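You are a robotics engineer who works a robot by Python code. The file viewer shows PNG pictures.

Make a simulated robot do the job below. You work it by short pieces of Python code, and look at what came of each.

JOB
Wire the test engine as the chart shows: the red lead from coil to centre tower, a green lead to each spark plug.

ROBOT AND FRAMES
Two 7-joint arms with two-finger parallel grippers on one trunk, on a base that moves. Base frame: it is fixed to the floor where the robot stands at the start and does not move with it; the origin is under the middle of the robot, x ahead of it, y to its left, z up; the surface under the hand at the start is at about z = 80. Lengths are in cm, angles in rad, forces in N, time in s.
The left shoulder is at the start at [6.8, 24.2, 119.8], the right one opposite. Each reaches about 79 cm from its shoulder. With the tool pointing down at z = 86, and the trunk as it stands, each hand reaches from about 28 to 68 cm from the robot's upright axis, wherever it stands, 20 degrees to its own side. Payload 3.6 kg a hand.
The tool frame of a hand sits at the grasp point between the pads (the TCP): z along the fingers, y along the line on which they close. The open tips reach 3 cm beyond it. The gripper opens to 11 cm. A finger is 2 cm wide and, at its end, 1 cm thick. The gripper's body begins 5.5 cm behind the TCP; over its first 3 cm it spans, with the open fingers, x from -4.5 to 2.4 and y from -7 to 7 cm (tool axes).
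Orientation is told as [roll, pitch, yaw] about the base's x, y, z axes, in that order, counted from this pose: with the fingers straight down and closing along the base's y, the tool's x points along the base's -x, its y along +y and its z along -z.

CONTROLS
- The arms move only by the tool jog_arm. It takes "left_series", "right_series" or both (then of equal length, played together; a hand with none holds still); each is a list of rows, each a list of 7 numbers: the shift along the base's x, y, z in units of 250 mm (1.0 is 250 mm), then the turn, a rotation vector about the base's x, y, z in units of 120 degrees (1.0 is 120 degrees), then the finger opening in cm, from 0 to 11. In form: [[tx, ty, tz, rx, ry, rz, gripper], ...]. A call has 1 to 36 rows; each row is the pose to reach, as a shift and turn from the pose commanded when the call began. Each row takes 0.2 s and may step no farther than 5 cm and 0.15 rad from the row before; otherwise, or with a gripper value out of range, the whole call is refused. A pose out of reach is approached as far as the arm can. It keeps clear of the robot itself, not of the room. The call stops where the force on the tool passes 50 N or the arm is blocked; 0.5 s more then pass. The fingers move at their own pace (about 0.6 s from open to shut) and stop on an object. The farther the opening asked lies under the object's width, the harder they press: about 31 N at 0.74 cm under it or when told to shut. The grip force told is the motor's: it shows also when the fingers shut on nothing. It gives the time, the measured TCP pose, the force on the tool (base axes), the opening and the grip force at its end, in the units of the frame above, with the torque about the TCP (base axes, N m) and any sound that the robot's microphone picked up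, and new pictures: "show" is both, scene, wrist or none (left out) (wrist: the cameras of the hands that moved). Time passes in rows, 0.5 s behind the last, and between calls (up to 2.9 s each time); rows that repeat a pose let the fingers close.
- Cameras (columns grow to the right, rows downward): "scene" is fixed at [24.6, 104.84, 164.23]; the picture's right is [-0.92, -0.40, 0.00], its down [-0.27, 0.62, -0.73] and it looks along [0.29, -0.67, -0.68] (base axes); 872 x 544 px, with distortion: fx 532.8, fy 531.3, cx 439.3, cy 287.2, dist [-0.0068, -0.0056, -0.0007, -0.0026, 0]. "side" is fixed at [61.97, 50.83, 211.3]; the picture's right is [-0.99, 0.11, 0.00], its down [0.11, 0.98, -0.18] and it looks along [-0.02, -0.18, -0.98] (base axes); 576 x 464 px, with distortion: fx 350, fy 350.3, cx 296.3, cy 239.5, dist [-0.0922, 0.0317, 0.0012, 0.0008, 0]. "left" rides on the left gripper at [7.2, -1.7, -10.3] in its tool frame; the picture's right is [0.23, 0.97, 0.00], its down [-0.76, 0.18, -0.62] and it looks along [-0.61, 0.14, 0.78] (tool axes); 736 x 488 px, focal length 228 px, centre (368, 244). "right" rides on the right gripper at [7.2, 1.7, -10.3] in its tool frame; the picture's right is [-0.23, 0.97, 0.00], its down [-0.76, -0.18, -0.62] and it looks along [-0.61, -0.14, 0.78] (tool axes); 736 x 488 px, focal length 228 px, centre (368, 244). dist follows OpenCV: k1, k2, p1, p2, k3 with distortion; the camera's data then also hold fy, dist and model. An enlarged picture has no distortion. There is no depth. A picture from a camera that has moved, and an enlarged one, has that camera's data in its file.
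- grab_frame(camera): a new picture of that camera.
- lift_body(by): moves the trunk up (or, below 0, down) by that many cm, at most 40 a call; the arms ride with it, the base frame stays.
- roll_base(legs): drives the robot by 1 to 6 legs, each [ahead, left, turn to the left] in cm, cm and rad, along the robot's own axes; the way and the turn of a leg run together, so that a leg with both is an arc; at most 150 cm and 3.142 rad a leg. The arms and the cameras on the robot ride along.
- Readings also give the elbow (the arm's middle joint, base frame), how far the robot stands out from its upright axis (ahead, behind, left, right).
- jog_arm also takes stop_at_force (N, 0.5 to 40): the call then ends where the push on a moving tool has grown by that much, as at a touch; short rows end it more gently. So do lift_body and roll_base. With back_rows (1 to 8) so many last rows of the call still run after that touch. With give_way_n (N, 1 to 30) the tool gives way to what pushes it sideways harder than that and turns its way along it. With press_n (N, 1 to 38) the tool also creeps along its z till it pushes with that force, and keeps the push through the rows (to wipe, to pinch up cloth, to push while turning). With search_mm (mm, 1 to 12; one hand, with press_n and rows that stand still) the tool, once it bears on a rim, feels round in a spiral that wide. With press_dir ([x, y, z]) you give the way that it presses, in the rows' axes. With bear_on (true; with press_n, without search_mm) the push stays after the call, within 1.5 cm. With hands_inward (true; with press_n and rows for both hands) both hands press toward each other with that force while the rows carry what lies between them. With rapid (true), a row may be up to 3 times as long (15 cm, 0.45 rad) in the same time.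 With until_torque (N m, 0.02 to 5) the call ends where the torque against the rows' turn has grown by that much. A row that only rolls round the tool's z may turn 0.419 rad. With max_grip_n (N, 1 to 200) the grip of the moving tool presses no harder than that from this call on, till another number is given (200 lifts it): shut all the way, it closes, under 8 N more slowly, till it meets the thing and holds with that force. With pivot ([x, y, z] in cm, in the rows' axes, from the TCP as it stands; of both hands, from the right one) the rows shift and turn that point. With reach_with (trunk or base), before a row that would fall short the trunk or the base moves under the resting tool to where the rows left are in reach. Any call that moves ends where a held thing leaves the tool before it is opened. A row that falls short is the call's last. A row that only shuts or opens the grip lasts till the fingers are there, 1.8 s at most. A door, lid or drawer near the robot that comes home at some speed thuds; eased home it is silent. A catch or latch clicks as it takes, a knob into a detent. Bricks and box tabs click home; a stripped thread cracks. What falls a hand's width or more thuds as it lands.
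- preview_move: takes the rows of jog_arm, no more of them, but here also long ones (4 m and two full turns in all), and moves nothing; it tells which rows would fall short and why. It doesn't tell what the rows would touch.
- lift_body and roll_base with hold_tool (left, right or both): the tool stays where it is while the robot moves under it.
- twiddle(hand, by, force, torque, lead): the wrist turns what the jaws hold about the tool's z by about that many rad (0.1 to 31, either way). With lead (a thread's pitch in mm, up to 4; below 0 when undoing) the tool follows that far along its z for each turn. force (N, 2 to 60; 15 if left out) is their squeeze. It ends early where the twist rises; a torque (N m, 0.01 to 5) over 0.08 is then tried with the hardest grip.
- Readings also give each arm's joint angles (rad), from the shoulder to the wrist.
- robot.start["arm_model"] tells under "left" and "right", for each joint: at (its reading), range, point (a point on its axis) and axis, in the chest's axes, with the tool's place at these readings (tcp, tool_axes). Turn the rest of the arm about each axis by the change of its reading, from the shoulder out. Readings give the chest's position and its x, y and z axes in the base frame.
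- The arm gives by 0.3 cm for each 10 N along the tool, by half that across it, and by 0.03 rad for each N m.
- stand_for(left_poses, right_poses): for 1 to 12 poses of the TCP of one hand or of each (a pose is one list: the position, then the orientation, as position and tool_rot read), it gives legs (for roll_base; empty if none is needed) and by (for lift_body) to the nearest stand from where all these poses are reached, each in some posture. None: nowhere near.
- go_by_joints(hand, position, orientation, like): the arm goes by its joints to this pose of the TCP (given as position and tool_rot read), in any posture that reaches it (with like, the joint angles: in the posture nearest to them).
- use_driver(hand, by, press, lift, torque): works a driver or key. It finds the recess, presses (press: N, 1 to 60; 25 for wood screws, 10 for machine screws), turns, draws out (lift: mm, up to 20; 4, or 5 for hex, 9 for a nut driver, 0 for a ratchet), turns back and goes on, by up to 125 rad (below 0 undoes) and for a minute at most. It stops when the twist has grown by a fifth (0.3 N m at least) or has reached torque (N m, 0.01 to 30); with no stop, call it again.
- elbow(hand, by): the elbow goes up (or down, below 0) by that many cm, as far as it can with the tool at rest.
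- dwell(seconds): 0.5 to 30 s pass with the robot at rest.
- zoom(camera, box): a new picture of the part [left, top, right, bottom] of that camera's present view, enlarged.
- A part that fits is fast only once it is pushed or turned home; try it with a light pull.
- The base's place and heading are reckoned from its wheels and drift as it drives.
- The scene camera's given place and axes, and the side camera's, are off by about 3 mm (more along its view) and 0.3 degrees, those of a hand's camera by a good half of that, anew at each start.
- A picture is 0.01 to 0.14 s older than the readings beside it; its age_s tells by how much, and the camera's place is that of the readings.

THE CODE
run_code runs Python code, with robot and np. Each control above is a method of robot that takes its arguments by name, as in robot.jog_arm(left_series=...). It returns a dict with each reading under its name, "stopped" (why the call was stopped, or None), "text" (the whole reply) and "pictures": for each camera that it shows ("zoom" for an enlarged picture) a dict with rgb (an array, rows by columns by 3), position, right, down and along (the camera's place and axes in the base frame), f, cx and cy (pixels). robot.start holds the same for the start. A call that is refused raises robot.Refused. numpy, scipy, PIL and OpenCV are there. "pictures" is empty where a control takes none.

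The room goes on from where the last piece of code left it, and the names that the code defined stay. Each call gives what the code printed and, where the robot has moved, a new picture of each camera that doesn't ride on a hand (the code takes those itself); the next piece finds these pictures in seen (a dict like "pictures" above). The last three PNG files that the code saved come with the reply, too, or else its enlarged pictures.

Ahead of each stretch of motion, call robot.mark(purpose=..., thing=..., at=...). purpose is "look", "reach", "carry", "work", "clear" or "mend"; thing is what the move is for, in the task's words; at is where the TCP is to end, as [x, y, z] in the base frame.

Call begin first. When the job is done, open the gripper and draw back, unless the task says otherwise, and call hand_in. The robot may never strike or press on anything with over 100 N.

Request:
begin()

```text
The code runs in /workdir/runs/start0.
clock: 0.0
left_position: [44.89, 18.8, 122.51]
left_tool_rot: [0.0, 0.001, 0.002]
left_force: [-0.3, 0.3, 0.0]
left_torque: [0.01, -0.02, -0.02]
left_grip_width: 10.98
left_gripper_force: 0.1
left_joint angles: [2.356, 0.674, -1.752, 1.695, 2.852, -2.161, 1.773]
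left_elbow: [28.15, 41.61, 135.4]
right_position: [40.12, -18.83, 123.41]
right_tool_rot: [0.0, 0.001, 0.0]
right_force: [-0.7, 0.3, -0.4]
right_torque: [-0.01, -0.02, -0.03]
right_grip_width: 11.0
right_gripper_force: 0.0
right_joint angles: [2.318, 0.752, -1.588, 1.862, -1.848, 2.285, -2.796]
right_elbow: [27.09, -43.6, 134.01]
trunk travel left (down, up): [-31.4, 44.9]
robot x, y, heading: [-0.09, -0.25, -0.002]
stands out: [50.5, 28.7, 48.4, 49.7]
chest position: [4.86, -0.0, 120.09]
chest axes: [[0.9908, 0.0, -0.1356], [0.0, 1.0, 0.0], [0.1356, 0.0, 0.9908]]
at 0 s; pictures: scene, side
```

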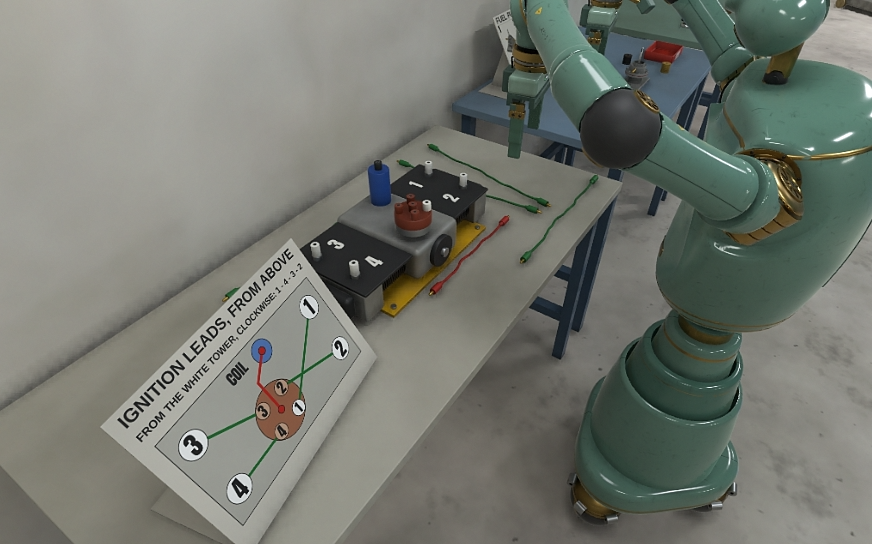

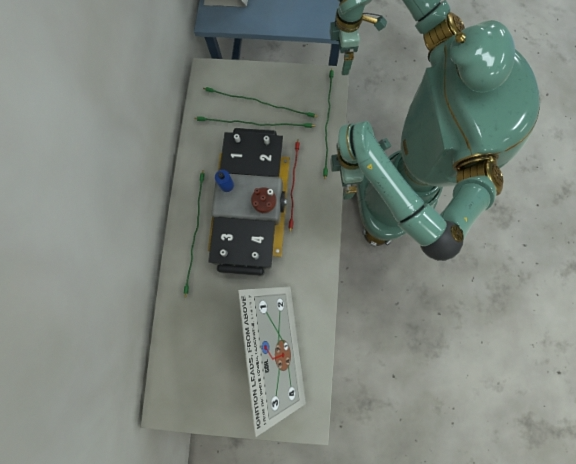

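```python
from PIL import Image
import cv2
print(robot.start.keys())
print(robot.start["arm_model"])
def save(p,name,scale=1):
    im=Image.fromarray(np.asarray(p['rgb']).astype(np.uint8))
    if scale!=1: im=im.resize((int(im.width*scale),int(im.height*scale)),Image.LANCZOS)
    im.save(name)
def info(p): return {k:v for k,v in p.items() if k!='rgb'}
z1=robot.zoom(camera='scene',box=[290,130,530,330])['pictures']['zoom']; save(z1,'z1.png'); print(info(z1),z1['rgb'].shape)
z2=robot.zoom(camera='side',box=[190,115,320,285])['pictures']['zoom']; save(z2,'z2.png'); print(info(z2),z2['rgb'].shape)
z3=robot.zoom(camera='scene',box=[90,230,390,544])['pictures']['zoom']; save(z3,'z3.png')
for k in robot.start['pictures']: print(k,info(robot.start['pictures'][k]))
```

```text
dict_keys(['stopped', 'text', 'clock', 'left_position', 'left_tool_rot', 'left_force', 'left_torque', 'left_grip_width', 'left_gripper_force', 'left_joint angles', 'left_elbow', 'right_position', 'right_tool_rot', 'right_force', 'right_torque', 'right_grip_width', 'right_gripper_force', 'right_joint angles', 'right_elbow', 'trunk travel left (down, up)', 'robot x, y, heading', 'stands out', 'chest position', 'chest axes', 'pictures', 'arm_model'])
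{'left': {'at': [2.35602, 0.6744, -1.75301, 1.69506, 2.85152, -2.16037, 1.77238], 'range': [[-1.15192, 2.96706], [-0.40143, 2.56563], [-2.56563, 2.56563], [0.03491, 2.51327], [-2.86234, 2.86234], [-2.86234, 2.86234], [-3.00197, 3.00197]], 'point': [[1.94, 17.37, 0.02], [1.94, 24.17, 0.02], [7.1, 30.02, 5.19], [20.8, 41.41, 18.15], [27.11, 35.2, 22.03], [36.7, 18.76, 26.64], [37.45, 18.76, 21.19]], 'axis': [[0.0, -1.0, 0.0], [-0.7073, 0.0, 0.7069], [-0.5522, -0.6244, -0.5525], [0.6156, 0.1416, -0.7752], [-0.4895, 0.8396, -0.2354], [-0.9086, 0.1726, 0.3804], [-0.1357, 0.0001, 0.9908]], 'slides': [False, False, False, False, False, False, False], 'tcp': [39.28, 18.76, 7.82], 'tool_axes': [[-0.9908, -0.001, -0.1357], [-0.001, 1.0, -0.0003], [0.1357, -0.0001, -0.9908]]}, 'right': {'at': [2.3185, 0.75171, -1.5886, 1.86262, -1.84761, 2.28533, -2.79672], 'range': [[-1.15192, 2.96706], [-0.40143, 2.56563], [-2.56563, 2.56563], [0.03491, 2.51327], [-2.86234, 2.86234], [-2.86234, 2.86234], [-3.00197, 3.00197]], 'point': [[1.94, -17.37, 0.02], [1.94, -24.17, 0.02], [6.95, -30.56, 4.67], [20.14, -43.35, 16.84], [25.16, -36.38, 21.28], [31.76, -18.84, 26.94], [32.51, -18.84, 21.49]], 'axis': [[0.0, -1.0, 0.0], [0.6803, 0.0, -0.733], [0.5354, -0.6829, 0.497], [-0.6713, 0.013, 0.7411], [0.3368, 0.896, 0.2894], [-0.2226, 0.8148, -0.5353], [0.1354, 0.0, -0.9908]], 'slides': [False, False, False, False, False, False, False], 'tcp': [34.33, -18.84, 8.12], 'tool_axes': [[-0.9908, -0.0003, -0.1354], [-0.0003, 1.0, -0.0001], [0.1354, 0.0, -0.9908]]}}
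{'position': array([ 24.6 , 104.84, 164.23]), 'right': array([-0.9173, -0.3983,  0.    ]), 'down': array([-0.271 ,  0.6243, -0.7327]), 'along': array([ 0.2918, -0.6721, -0.6806]), 'f': 1445.8, 'cx': 514.7, 'cy': 428.1, 'age_s': 0.073} (545, 872, 3)
{'position': array([ 61.97,  50.83, 211.3 ]), 'right': array([-0.9935,  0.1138,  0.    ]), 'down': array([ 0.112 ,  0.9777, -0.1774]), 'along': array([-0.0202, -0.1763, -0.9841]), 'f': 932.5, 'cx': 400.7, 'cy': 338.5, 'age_s': 0.112} (461, 576, 3)
scene {'position': array([ 24.6 , 104.84, 164.23]), 'right': array([-0.9173, -0.3983,  0.    ]), 'down': array([-0.271 ,  0.6243, -0.7327]), 'along': array([ 0.2918, -0.6721, -0.6806]), 'f': 532.8, 'cx': 439.3, 'cy': 287.2, 'fy': 531.3, 'dist': array([-0.0068, -0.0056, -0.0007, -0.0026,  0.    ]), 'model': 'radial', 'age_s': 0.073}
right {'position': array([ 32.87, -17.11, 133.82]), 'right': array([2.274e-01, 9.738e-01, 4.000e-04]), 'down': array([ 0.7616, -0.1781,  0.6231]), 'along': array([ 0.6068, -0.1414, -0.7822]), 'f': 227.8, 'cx': 368.0, 'cy': 244.0, 'age_s': 0.025}
left {'position': array([ 37.65,  16.93, 132.85]), 'right': array([-2.286e-01,  9.735e-01,  2.000e-04]), 'down': array([0.7609, 0.1785, 0.6239]), 'along': array([ 0.6074,  0.1428, -0.7815]), 'f': 227.8, 'cx': 368.0, 'cy': 244.0, 'age_s': 0.038}
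side {'position': array([ 61.97,  50.83, 211.3 ]), 'right': array([-0.9935,  0.1138,  0.    ]), 'down': array([ 0.112 ,  0.9777, -0.1774]), 'along': array([-0.0202, -0.1763, -0.9841]), 'f': 350.0, 'cx': 296.3, 'cy': 239.5, 'fy': 350.3, 'dist': array([-0.0922,  0.0317,  0.0012,  0.0008,  0.    ]), 'model': 'radial', 'age_s': 0.112}
at 0 s; pictures: z1.png, z2.png, z3.png
```

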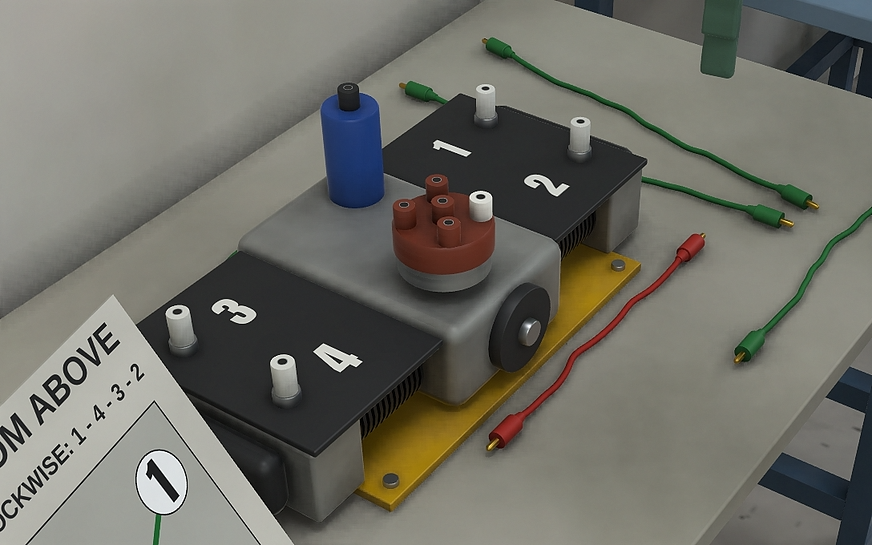

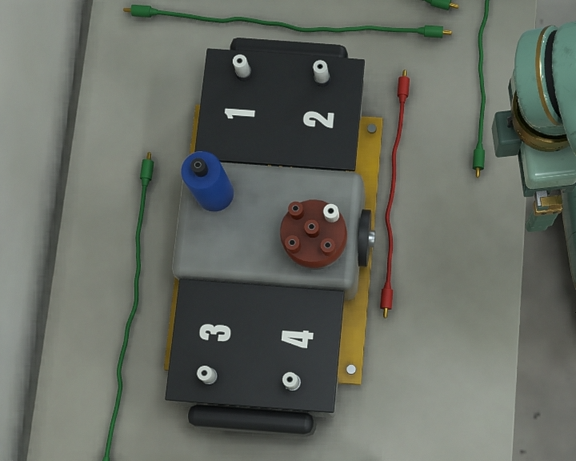

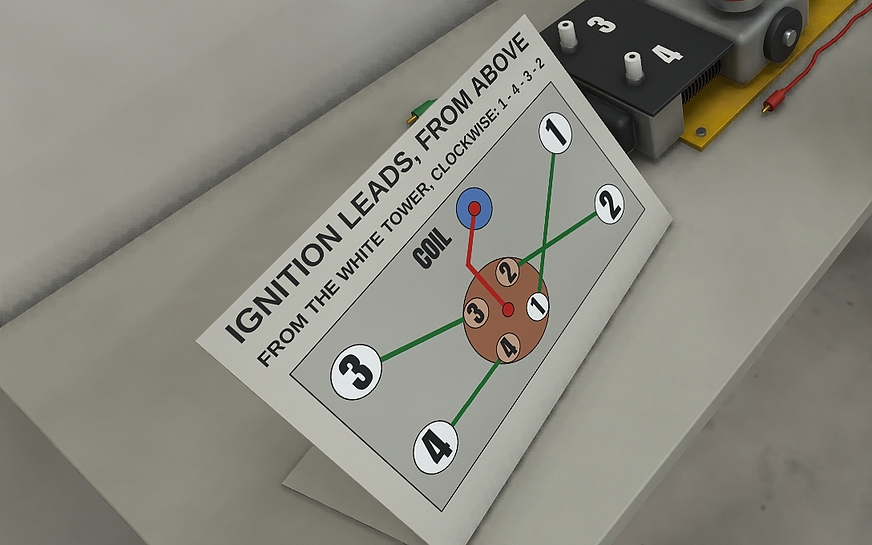

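```python
gl=robot.grab_frame(camera='left')['pictures']['left']; save(gl,'gl.png',1.5)
gr=robot.grab_frame(camera='right')['pictures']['right']; save(gr,'gr.png',1.5)
z4=robot.zoom(camera='side',box=[160,50,360,310])['pictures']['zoom']; save(z4,'z4.png',2); print(info(z4),z4['rgb'].shape)
```

```text
{'position': array([ 61.97,  50.83, 211.3 ]), 'right': array([-0.9935,  0.1138,  0.    ]), 'down': array([ 0.112 ,  0.9777, -0.1774]), 'along': array([-0.0202, -0.1763, -0.9841]), 'f': 599.9, 'cx': 353.4, 'cy': 338.0, 'age_s': 0.112} (461, 576, 3)
at 0 s; pictures: gl.png, gr.png, z4.png
```

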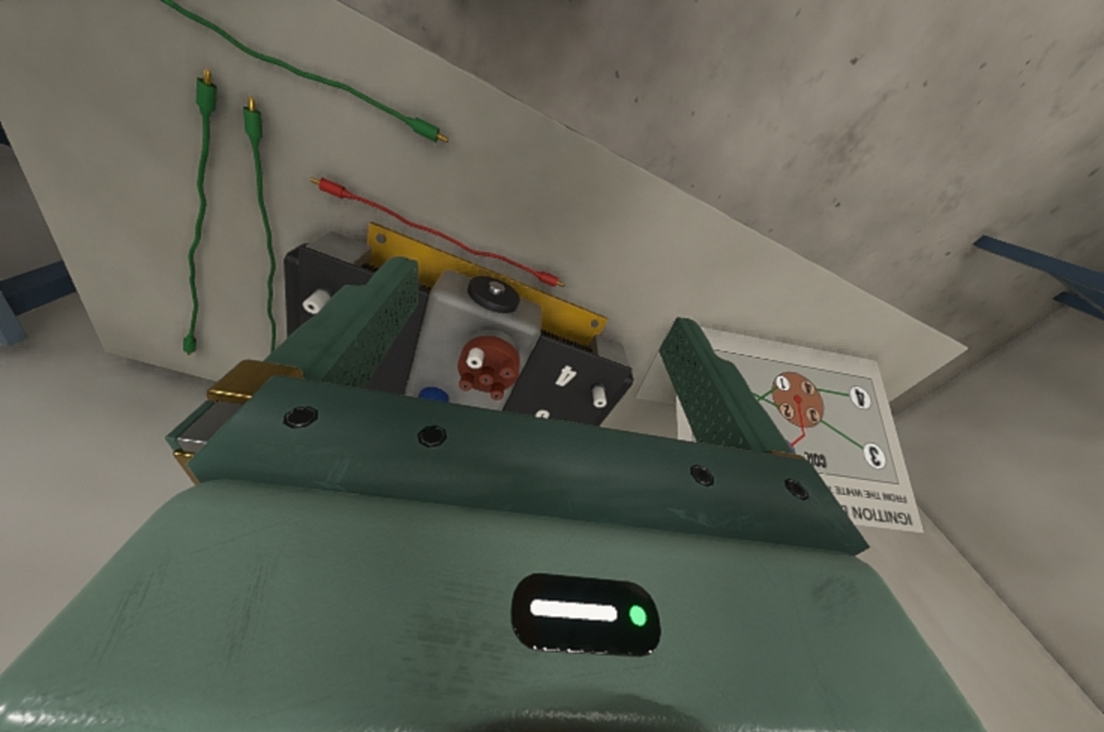

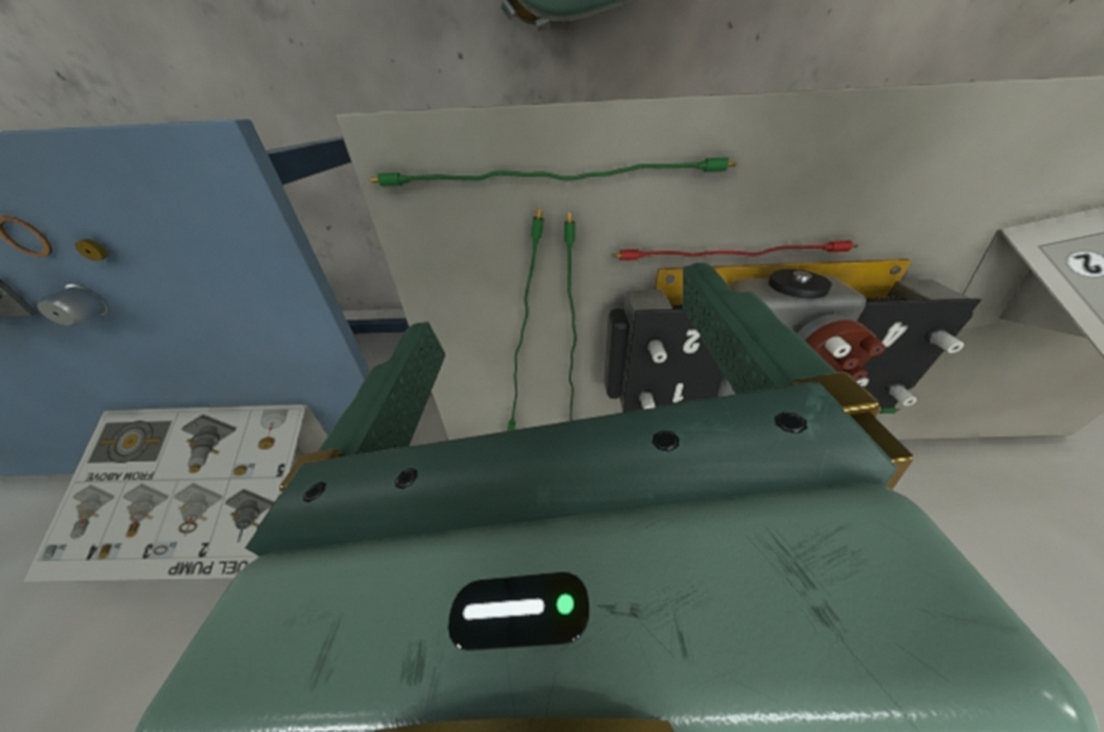

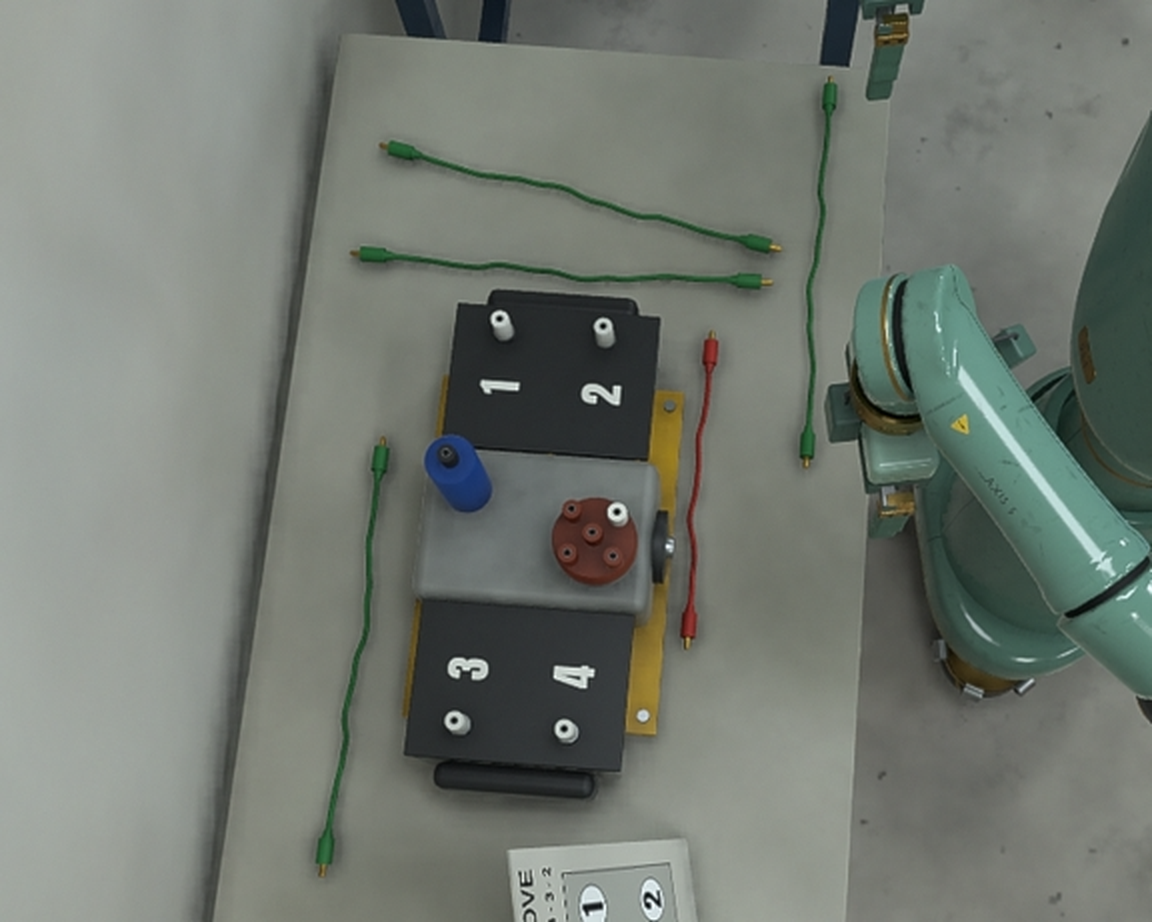

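```python
from scipy.spatial.transform import Rotation as Rot
from PIL import ImageDraw
def ray(p,u,v):
    if 'dist' in p and p.get('dist') is not None:
        K=np.array([[p['f'],0,p['cx']],[0,p.get('fy',p['f']),p['cy']],[0,0,1.]])
        x,y=cv2.undistortPoints(np.array([[[u,v]]],float),K,np.array(p['dist'],float))[0,0]
    else:
        x=(u-p['cx'])/p['f']; y=(v-p['cy'])/p['f']
    d=np.array(p['along'])+x*np.array(p['right'])+y*np.array(p['down'])
    return np.array(p['position'],float),d/np.linalg.norm(d)
def proj(p,X):
    d=np.array(X,float)-p['position']
    M=np.array([p['right'],p['down'],p['along']]).T
    c=np.linalg.solve(M,d)
    if 'dist' in p and p.get('dist') is not None:
        K=np.array([[p['f'],0,p['cx']],[0,p.get('fy',p['f']),p['cy']],[0,0,1.]])
        return cv2.projectPoints(c.reshape(1,1,3),np.zeros(3),np.zeros(3),K,np.array(p['dist'],float))[0][0,0]
    return np.array([p['cx']+p['f']*c[0]/c[2],p['cy']+p['f']*c[1]/c[2]])
def atz(p,u,v,z):
    o,d=ray(p,u,v); return o+d*(z-o[2])/d[2]
def tri(obs):
    A=np.zeros((3,3));b=np.zeros(3);rs=[]
    for p,u,v in obs:
        o,d=ray(p,u,v); M=np.eye(3)-np.outer(d,d); A+=M;b+=M@o;rs.append((o,M))
    X=np.linalg.solve(A,b)
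    return X,[round(float(np.linalg.norm(M@(X-o))),2) for o,M in rs]
def Z(cam,cx,cy,w,name=None,scale=1):
    W,H={'scene':(872,544),'side':(576,464),'left':(736,488),'right':(736,488)}[cam]
    h=w*H/W
    x0=min(max(cx-w/2,0),W-w); y0=min(max(cy-h/2,0),H-h)
    p=robot.zoom(camera=cam,box=[int(round(x0)),int(round(y0)),int(round(x0+w)),int(round(y0+h))])['pictures']['zoom']
    if name: save(p,name,scale)
    return p
np.set_printoptions(precision=2,suppress=True)
dsc=Z('scene',413,205,140,'a.png')
dsi=Z('side',250,190,96,'b.png',1.5)
dle=Z('left',320,245,122,'c.png')
for p in (dsc,dsi,dle): print(info(p),p['rgb'].shape)
```

```text
{'position': array([ 24.6 , 104.84, 164.23]), 'right': array([-0.92, -0.4 ,  0.  ]), 'down': array([-0.27,  0.62, -0.73]), 'along': array([ 0.29, -0.67, -0.68]), 'f': 3288.8, 'cx': 597.6, 'cy': 781.3, 'age_s': 0.073} (545, 872, 3)
{'position': array([ 61.97,  50.83, 211.3 ]), 'right': array([-0.99,  0.11,  0.  ]), 'down': array([ 0.11,  0.98, -0.18]), 'along': array([-0.02, -0.18, -0.98]), 'f': 2037.2, 'cx': 561.1, 'cy': 521.7, 'age_s': 0.112} (461, 576, 3)
{'position': array([ 37.65,  16.93, 132.85]), 'right': array([-0.23,  0.97,  0.  ]), 'down': array([0.76, 0.18, 0.62]), 'along': array([ 0.61,  0.14, -0.78]), 'f': 1374.3, 'cx': 657.6, 'cy': 238.0, 'age_s': 0.038} (488, 736, 3)
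at 0 s; pictures: a.png, b.png, c.png
```

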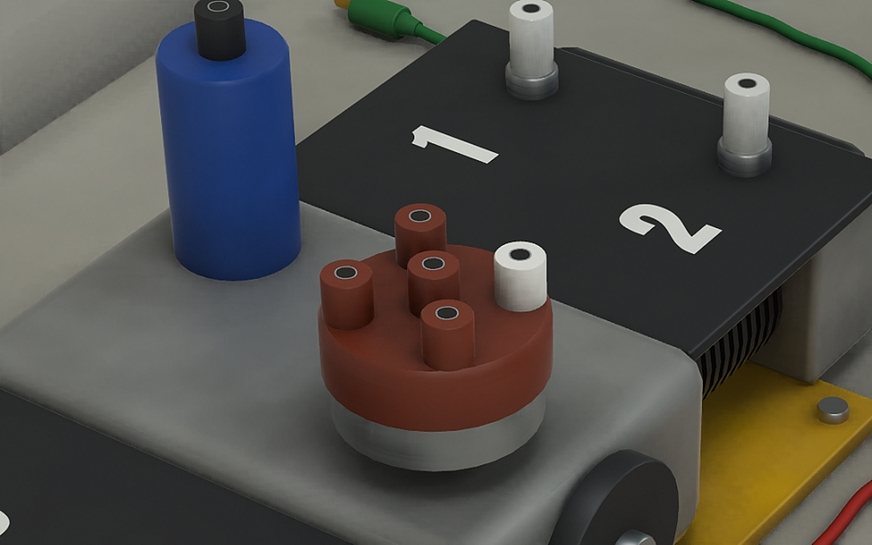

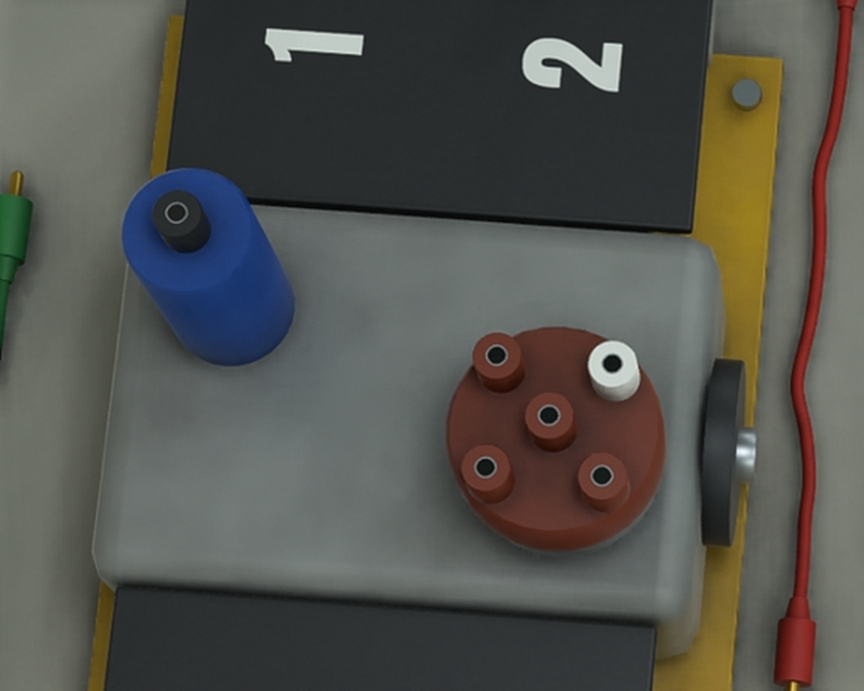

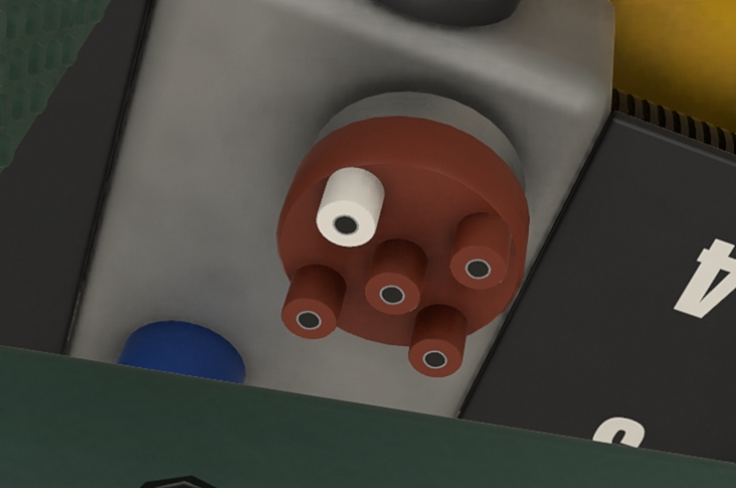

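```python
dri=Z('right',580,240,122,'a.png')
psc=Z('scene',335,255,140,'b.png')
dri2=Z('right',440,220,122,'c.png')
```

```text
at 0 s; pictures: a.png, b.png, c.png
```

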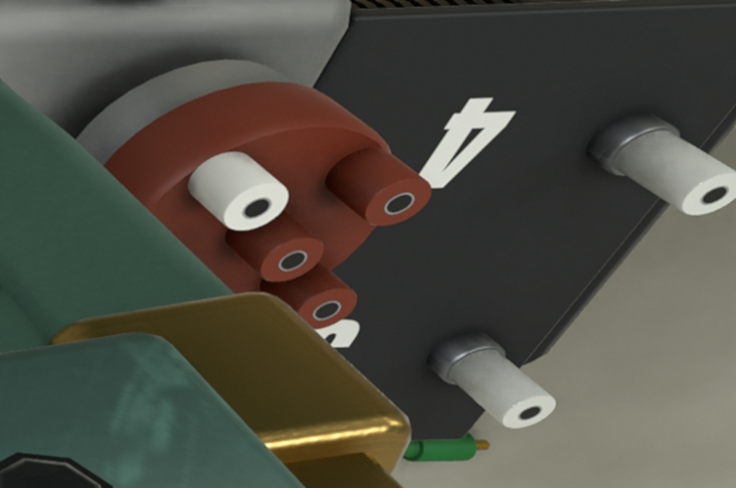

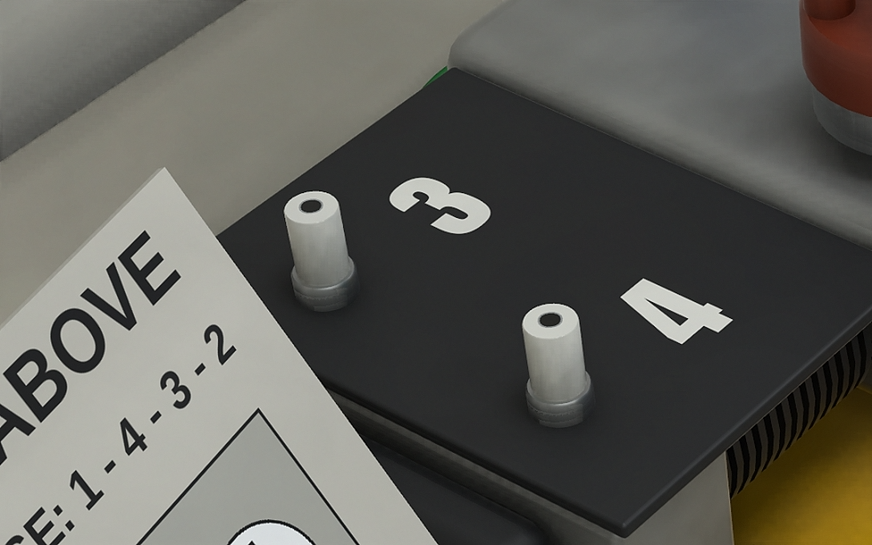

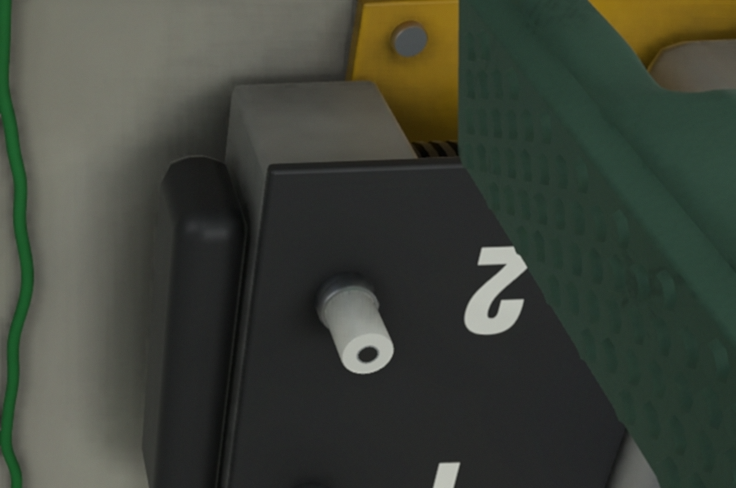

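```python
psi1=Z('side',250,140,96,'a.png',1.5)
psi2=Z('side',240,250,96,'b.png',1.5)
ple=Z('left',380,250,122,'c.png')
```

```text
at 0 s; pictures: a.png, b.png, c.png
```

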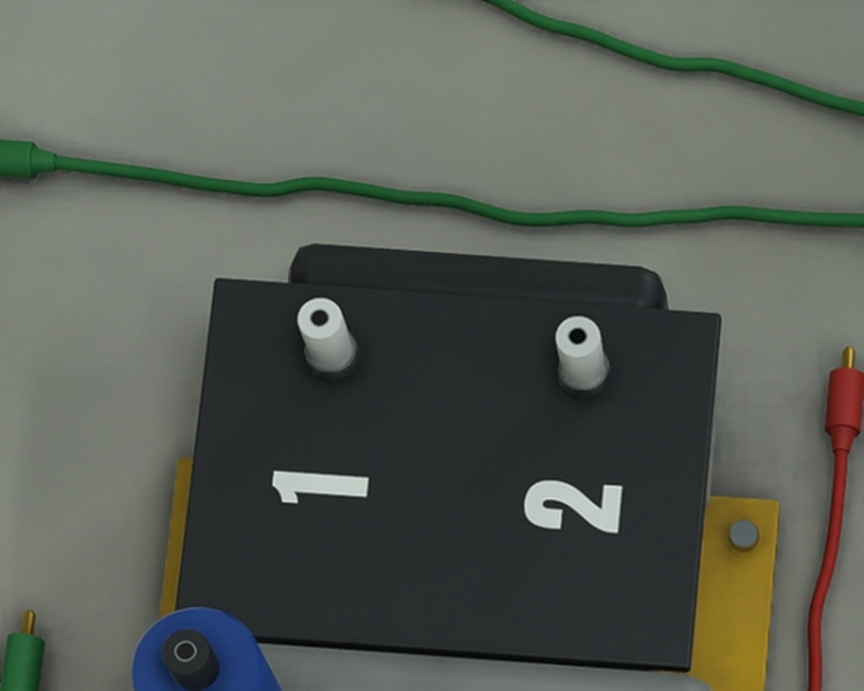

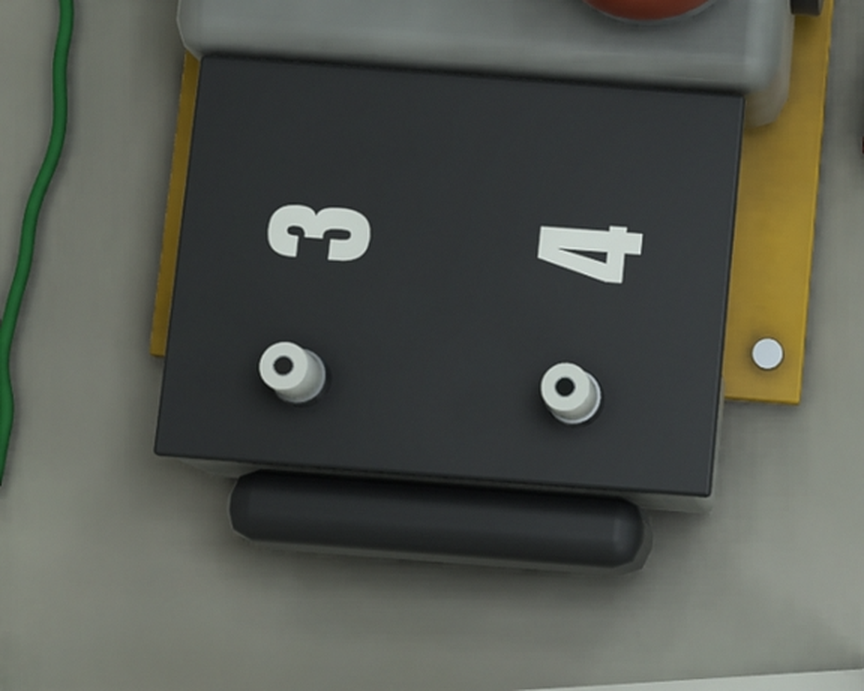

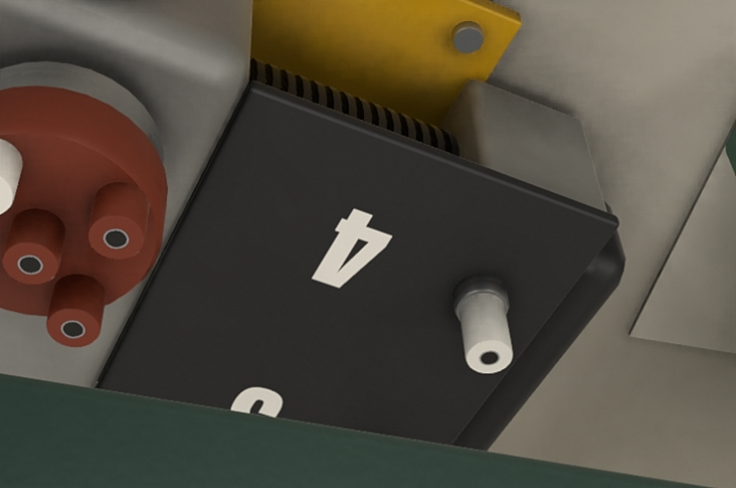

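```python
def s15(u,v): return ((u+.5)/1.5-.5,(v+.5)/1.5-.5)
OBS={
'T1':[(dsc,520,254),(dsi,*s15(612.5,363.5)),(dle,345,224.5),(dri,257,208)],
'T2':[(dsc,420,215.5),(dsi,*s15(496.5,355.5)),(dle,309,319.5)],
'T3':[(dsc,345.5,272),(dsi,*s15(485.5,467.5)),(dle,435,359),(dri,327,309.5)],
'T4':[(dsc,447,313),(dsi,*s15(602,475.5)),(dle,478,268.5),(dri,399,203.5)],
'TC':[(dsc,433,263),(dsi,*s15(549,415)),(dle,392,294.5),(dri,292.5,260.5)],
'CO':[(dsc,218,6),(dsi,*s15(176,212.5))],
'P1':[(dsc,531,8),(psi1,*s15(319,317.5))],
'P2':[(dsc,747,83),(psi1,*s15(577.5,336)),(dri2,368,354)],
'P3':[(psc,311,206),(psi2,*s15(283.5,365.5)),(dri,530,412)],
'P4':[(psc,550,319.5),(psi2,*s15(565,386.5)),(dri,714,195),(ple,489,357.5)],
}
S={}
for k,o in OBS.items():
    X,r=tri(o); S[k]=X; print(k,X,r,'fixed only',tri(o[:2])[0], 'hands',tri(o[2:])[0] if len(o)==4 else '')
z4s=lambda u,v:((u+.5)/2-.5,(v+.5)/2-.5)
for k,(u,v) in dict(A_far=(402,150),A_near=(758,243),B_far=(372,254),B_near=(748,281),C_r=(829,96),C_l=(807,447),D_r=(380,458),D_l=(324,853),R_r=(711,352),R_l=(688,626)).items():
    print(k,atz(z4,*z4s(u,v),80.8))
```

```text
T1 [66.89 13.53 97.55] [0.64, 0.56, 0.2, 0.37] fixed only [67.04 12.99 96.67] hands [66.46 13.38 98.22]
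T2 [71.49 12.41 97.07] [0.47, 0.56, 0.23] fixed only [71.51 12.14 96.65] hands 
T3 [72.16 17.13 97.57] [0.62, 0.57, 0.16, 0.34] fixed only [72.35 16.63 96.69] hands [71.73 16.96 98.17]
T4 [67.73 17.97 97.55] [0.62, 0.58, 0.14, 0.36] fixed only [67.89 17.45 96.67] hands [67.36 17.8  98.15]
TC [69.53 15.32 97.56] [0.63, 0.57, 0.17, 0.36] fixed only [69.71 14.79 96.67] hands [69.12 15.17 98.17]
CO [82.99  6.04 99.55] [0.5, 0.5] fixed only [82.99  6.04 99.55] hands 
P1 [ 77.69 -11.58  91.51] [0.58, 0.58] fixed only [ 77.69 -11.58  91.51] hands 
P2 [66.6  -8.51 92.6 ] [0.65, 0.76, 0.32] fixed only [66.73 -9.43 91.59] hands 
P3 [85.35 31.73 92.81] [0.58, 0.63, 0.32] fixed only [85.64 31.28 91.87] hands 
P4 [74.55 33.76 92.8 ] [0.56, 0.6, 0.3, 0.05] fixed only [74.74 33.36 91.91] hands [74.28 33.54 93.28]
A_far [ 88.39 -40.51  80.8 ]
A_near [ 47.41 -23.6   80.8 ]
B_far [ 92.84 -27.39  80.8 ]
B_near [ 49.17 -18.92  80.8 ]
C_r [ 36.52 -41.83  80.8 ]
C_l [44.91  2.23 80.8 ]
D_r [93.56 -2.01 80.8 ]
D_l [102.49  41.94  80.8 ]
R_r [ 54.5  -10.56  80.8 ]
R_l [60.78 21.53 80.8 ]
at 0 s; pictures: none, as the robot has not moved
```

```python
base={'scene':robot.start['pictures']['scene'],'side':robot.start['pictures']['side'],'left':gl,'right':gr}
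E0=dict(A_far=(402,150),A_near=(758,243),B_far=(372,254),B_near=(748,281),C_r=(829,96),C_l=(807,447),D_r=(380,458),D_l=(324,853),R_r=(711,352),R_l=(688,626))
E0={k:atz(z4,*z4s(*uv),80.8) for k,uv in E0.items()}
WH={'scene':(872,544),'side':(576,464),'left':(736,488),'right':(736,488)}
def crop_at(cam,X,half_cm=4,px=240,pb=None):
    pb=pb or base[cam]
    u,v=proj(pb,X); W,H=WH[cam]
    if not(0<u<W and 0<v<H): return None
    dep=np.dot(np.array(X)-pb['position'],pb['along'])
    w=max(W/6,2.2*half_cm*pb['f']/dep*W/H); w=min(w,W)
    p=Z(cam,u,v,w)
    u,v=proj(p,X); h=half_cm*p['f']/dep; s=px/(2*h)
    M=np.array([[s,0,px/2-s*u],[0,s,px/2-s*v]])
    q=dict(p); q['rgb']=cv2.warpAffine(np.asarray(p['rgb']).astype(np.uint8),M,(px,px),flags=cv2.INTER_CUBIC)
    q['f']=p['f']*s; q['cx']=s*p['cx']+M[0,2]; q['cy']=s*p['cy']+M[1,2]; q['cam']=cam
    return q
def sheet(rows,name,px=240,labels=None):
    im=Image.new('RGB',(px*max(len(r) for r in rows),px*len(rows)))
    d=ImageDraw.Draw(im)
    for i,r in enumerate(rows):
        for j,q in enumerate(r):
            if q is not None: im.paste(Image.fromarray(q['rgb']),(j*px,i*px))
        if labels: d.text((2,i*px+2),labels[i],fill=(255,255,0))
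    im.save(name)
CR={k:[crop_at(c,X,px=300) for c in ('scene','side','left','right')] for k,X in E0.items()}
ks=list(E0)
sheet([CR[k] for k in ks[:3]],'a.png',300,labels=ks[:3]); sheet([CR[k] for k in ks[3:6]],'b.png',300,labels=ks[3:6]); sheet([CR[k] for k in ks[6:]],'c.png',300,labels=ks[6:])
```

```text
at 0 s; pictures: a.png, b.png, c.png
```

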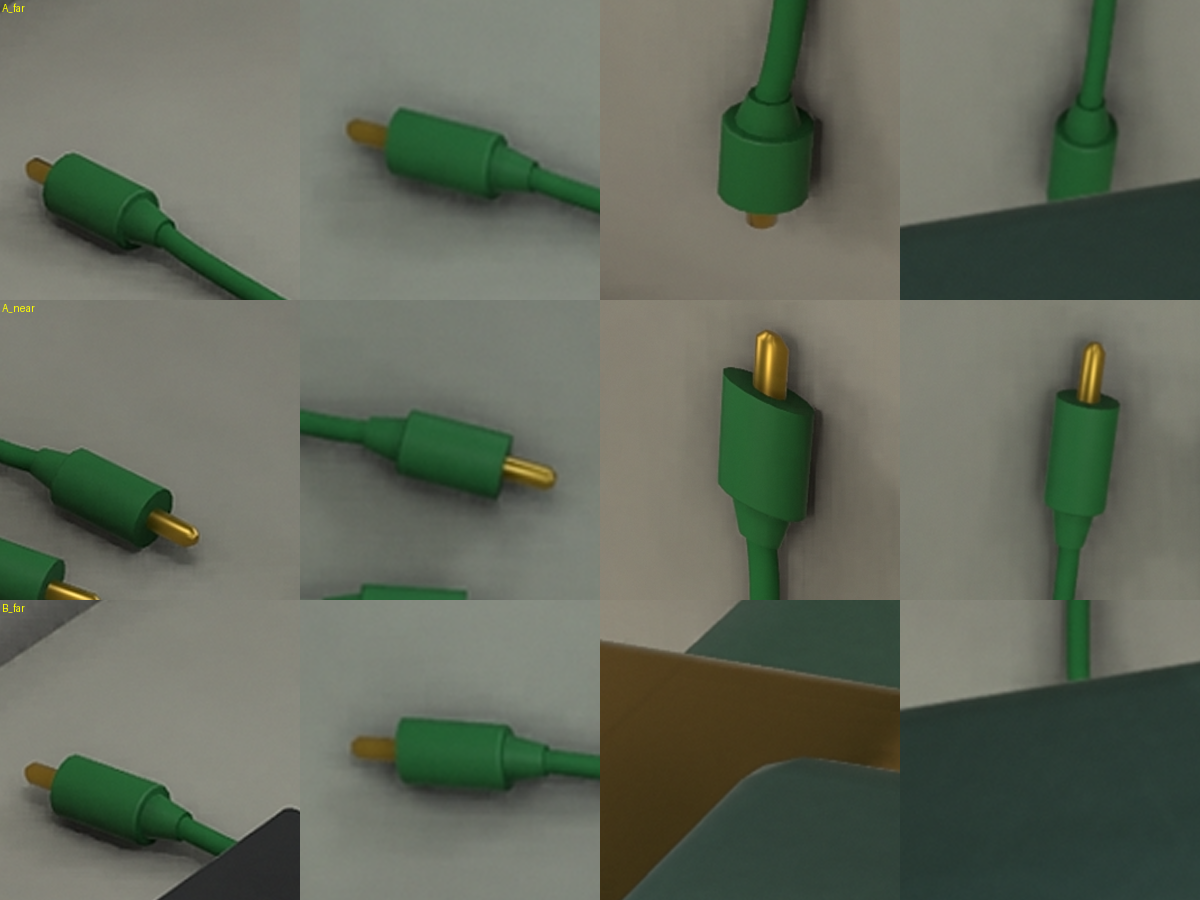

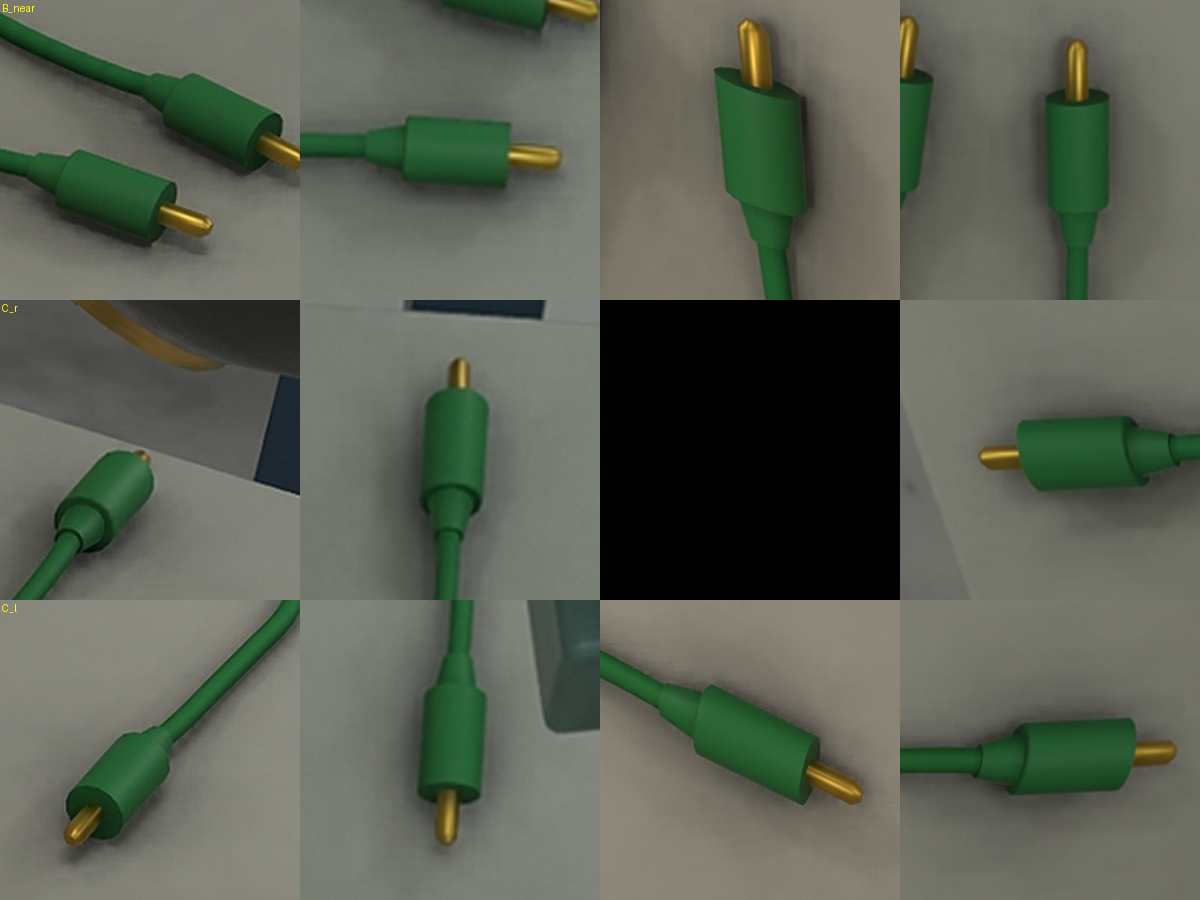

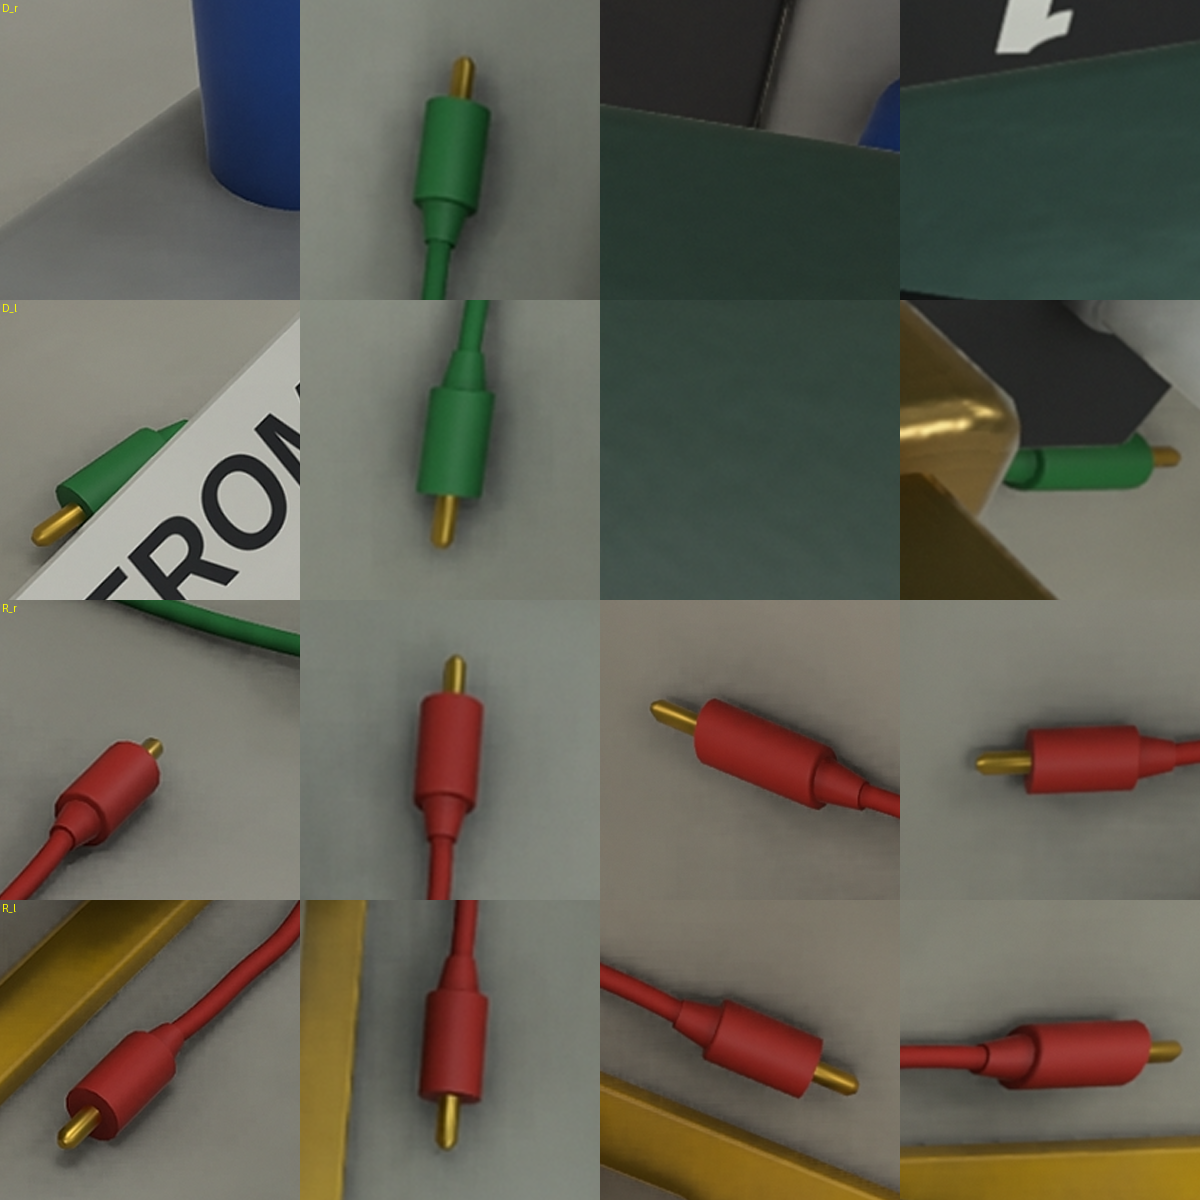

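```python
from scipy.optimize import least_squares
TIP=dict(A_far=[(36,168),(57,130),(162,221),None],A_near=[(189,236),(246,177),(168,45),(193,52)],B_far=[(35,172),(61,147),None,None],
B_near=[(204,226),(251,156),(151,32),(176,49)],C_r=[(143,159),(159,67),None,(89,158)],C_l=[(75,236),(147,235),(251,193),(267,151)],
D_r=[None,(164,67),None,None],D_l=[(42,236),(141,238),None,(268,157)],R_r=[(153,148),(156,66),(60,110),(86,163)],R_l=[(68,238),(146,239),(248,184),(270,150)])
def camname(p):
    return min(base,key=lambda c:np.linalg.norm(base[c]['position']-p['position']))
ALL=[]
for k,o in OBS.items():
    for p,u,v in o: ALL.append((k,camname(p),info(p),u,v))
for k,o in TIP.items():
    for q,uv in zip(CR[k],o):
        if uv: ALL.append((k,q['cam'],info(q),*uv))
names=list(OBS)+list(TIP); cams=['scene','side','left','right']
def corr(p,e):
    # e: shift and rotation in the camera's own axes
    M=np.array([p['right'],p['down'],p['along']]).T
    U,_,Vt=np.linalg.svd(M); M=U@Vt
    M2=M@Rot.from_rotvec(e[3:6]).as_matrix()
    q=dict(p); q['position']=p['position']+M@e[:3]; q['right'],q['down'],q['along']=M2.T
    return q
def res(x):
    ce=dict(zip(cams,x[:24].reshape(4,6))); P=dict(zip(names,x[24:].reshape(-1,3))); r=[]
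    for k,c,p,u,v in ALL:
        r+=list((proj(corr(p,ce[c]),P[k])-(u,v))/(0.8 if k in OBS else 2.0))
    for c in cams:
        s=np.array([.3,.3,.6,.005,.005,.005])*(1 if c in('scene','side') else .55)
        r+=list(ce[c]/s)
    for g,sg in ((['T1','T2','T3','T4','TC'],.01),(['P1','P2','P3','P4'],.01),(list(TIP),.05)):
        z=np.array([P[k][2] for k in g]); r+=list((z-z.mean())/sg)
    return np.array(r)
x0=np.r_[np.zeros(24),np.array([S[k] if k in S else E0[k] for k in names]).ravel()]
sol=least_squares(res,x0)
CE=dict(zip(cams,sol.x[:24].reshape(4,6))); P=dict(zip(names,sol.x[24:].reshape(-1,3)))
print(sol.cost,len(sol.fun)-len(x0))
sd=np.sqrt(np.diag(np.linalg.inv(sol.jac.T@sol.jac)))
for c in cams: print(c,CE[c][:3],np.degrees(CE[c][3:]))
for i,k in enumerate(names): print(k,P[k],sd[24+3*i:27+3*i])
print(np.abs(sol.fun[:2*len(ALL)]).max())
t=Z('scene',560,360,420,'a.png')
t=Z('right',368,100,400,'b.png')
```

```text
7.012010802968483 89
scene [ 0.06 -0.1   0.04] [ 0.34  0.3  -0.04]
side [ 0.02 -0.05  0.05] [-0.19  0.01 -0.04]
left [0.08 0.1  0.26] [ 0.04  0.02 -0.02]
right [-0.08 -0.07 -0.07] [ 0.1   0.01 -0.05]
T1 [66.57 13.54 97.98] [0.18 0.12 0.2 ]
T2 [70.97 12.71 97.98] [0.19 0.13 0.2 ]
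T3 [71.82 17.12 97.98] [0.19 0.13 0.2 ]
T4 [67.42 17.95 97.98] [0.18 0.13 0.2 ]
TC [69.2  15.33 97.98] [0.18 0.13 0.2 ]
CO [ 82.3    6.72 100.93] [0.22 0.15 0.21]
P1 [ 76.97 -10.53  93.19] [0.21 0.16 0.22]
P2 [66.2  -8.45 93.19] [0.19 0.14 0.22]
P3 [84.98 31.59 93.19] [0.22 0.16 0.22]
P4 [74.23 33.63 93.19] [0.2  0.15 0.22]
A_far [ 90.73 -40.56  81.04] [0.27 0.24 0.26]
A_near [ 45.05 -21.89  81.02] [0.17 0.17 0.25]
B_far [ 95.09 -27.02  81.04] [0.28 0.22 0.25]
B_near [ 46.57 -17.78  81.02] [0.17 0.16 0.25]
C_r [ 36.11 -43.46  81.04] [0.19 0.23 0.26]
C_l [45.37  5.12 81.04] [0.16 0.13 0.25]
D_r [92.94 -3.7  81.03] [0.27 0.17 0.25]
D_l [102.74  44.66  81.04] [0.29 0.2  0.25]
R_r [ 54.13 -12.33  81.03] [0.18 0.15 0.25]
R_l [61.13 24.39 81.04] [0.18 0.14 0.25]
0.7838195838110664
at 0 s; pictures: a.png, b.png
```

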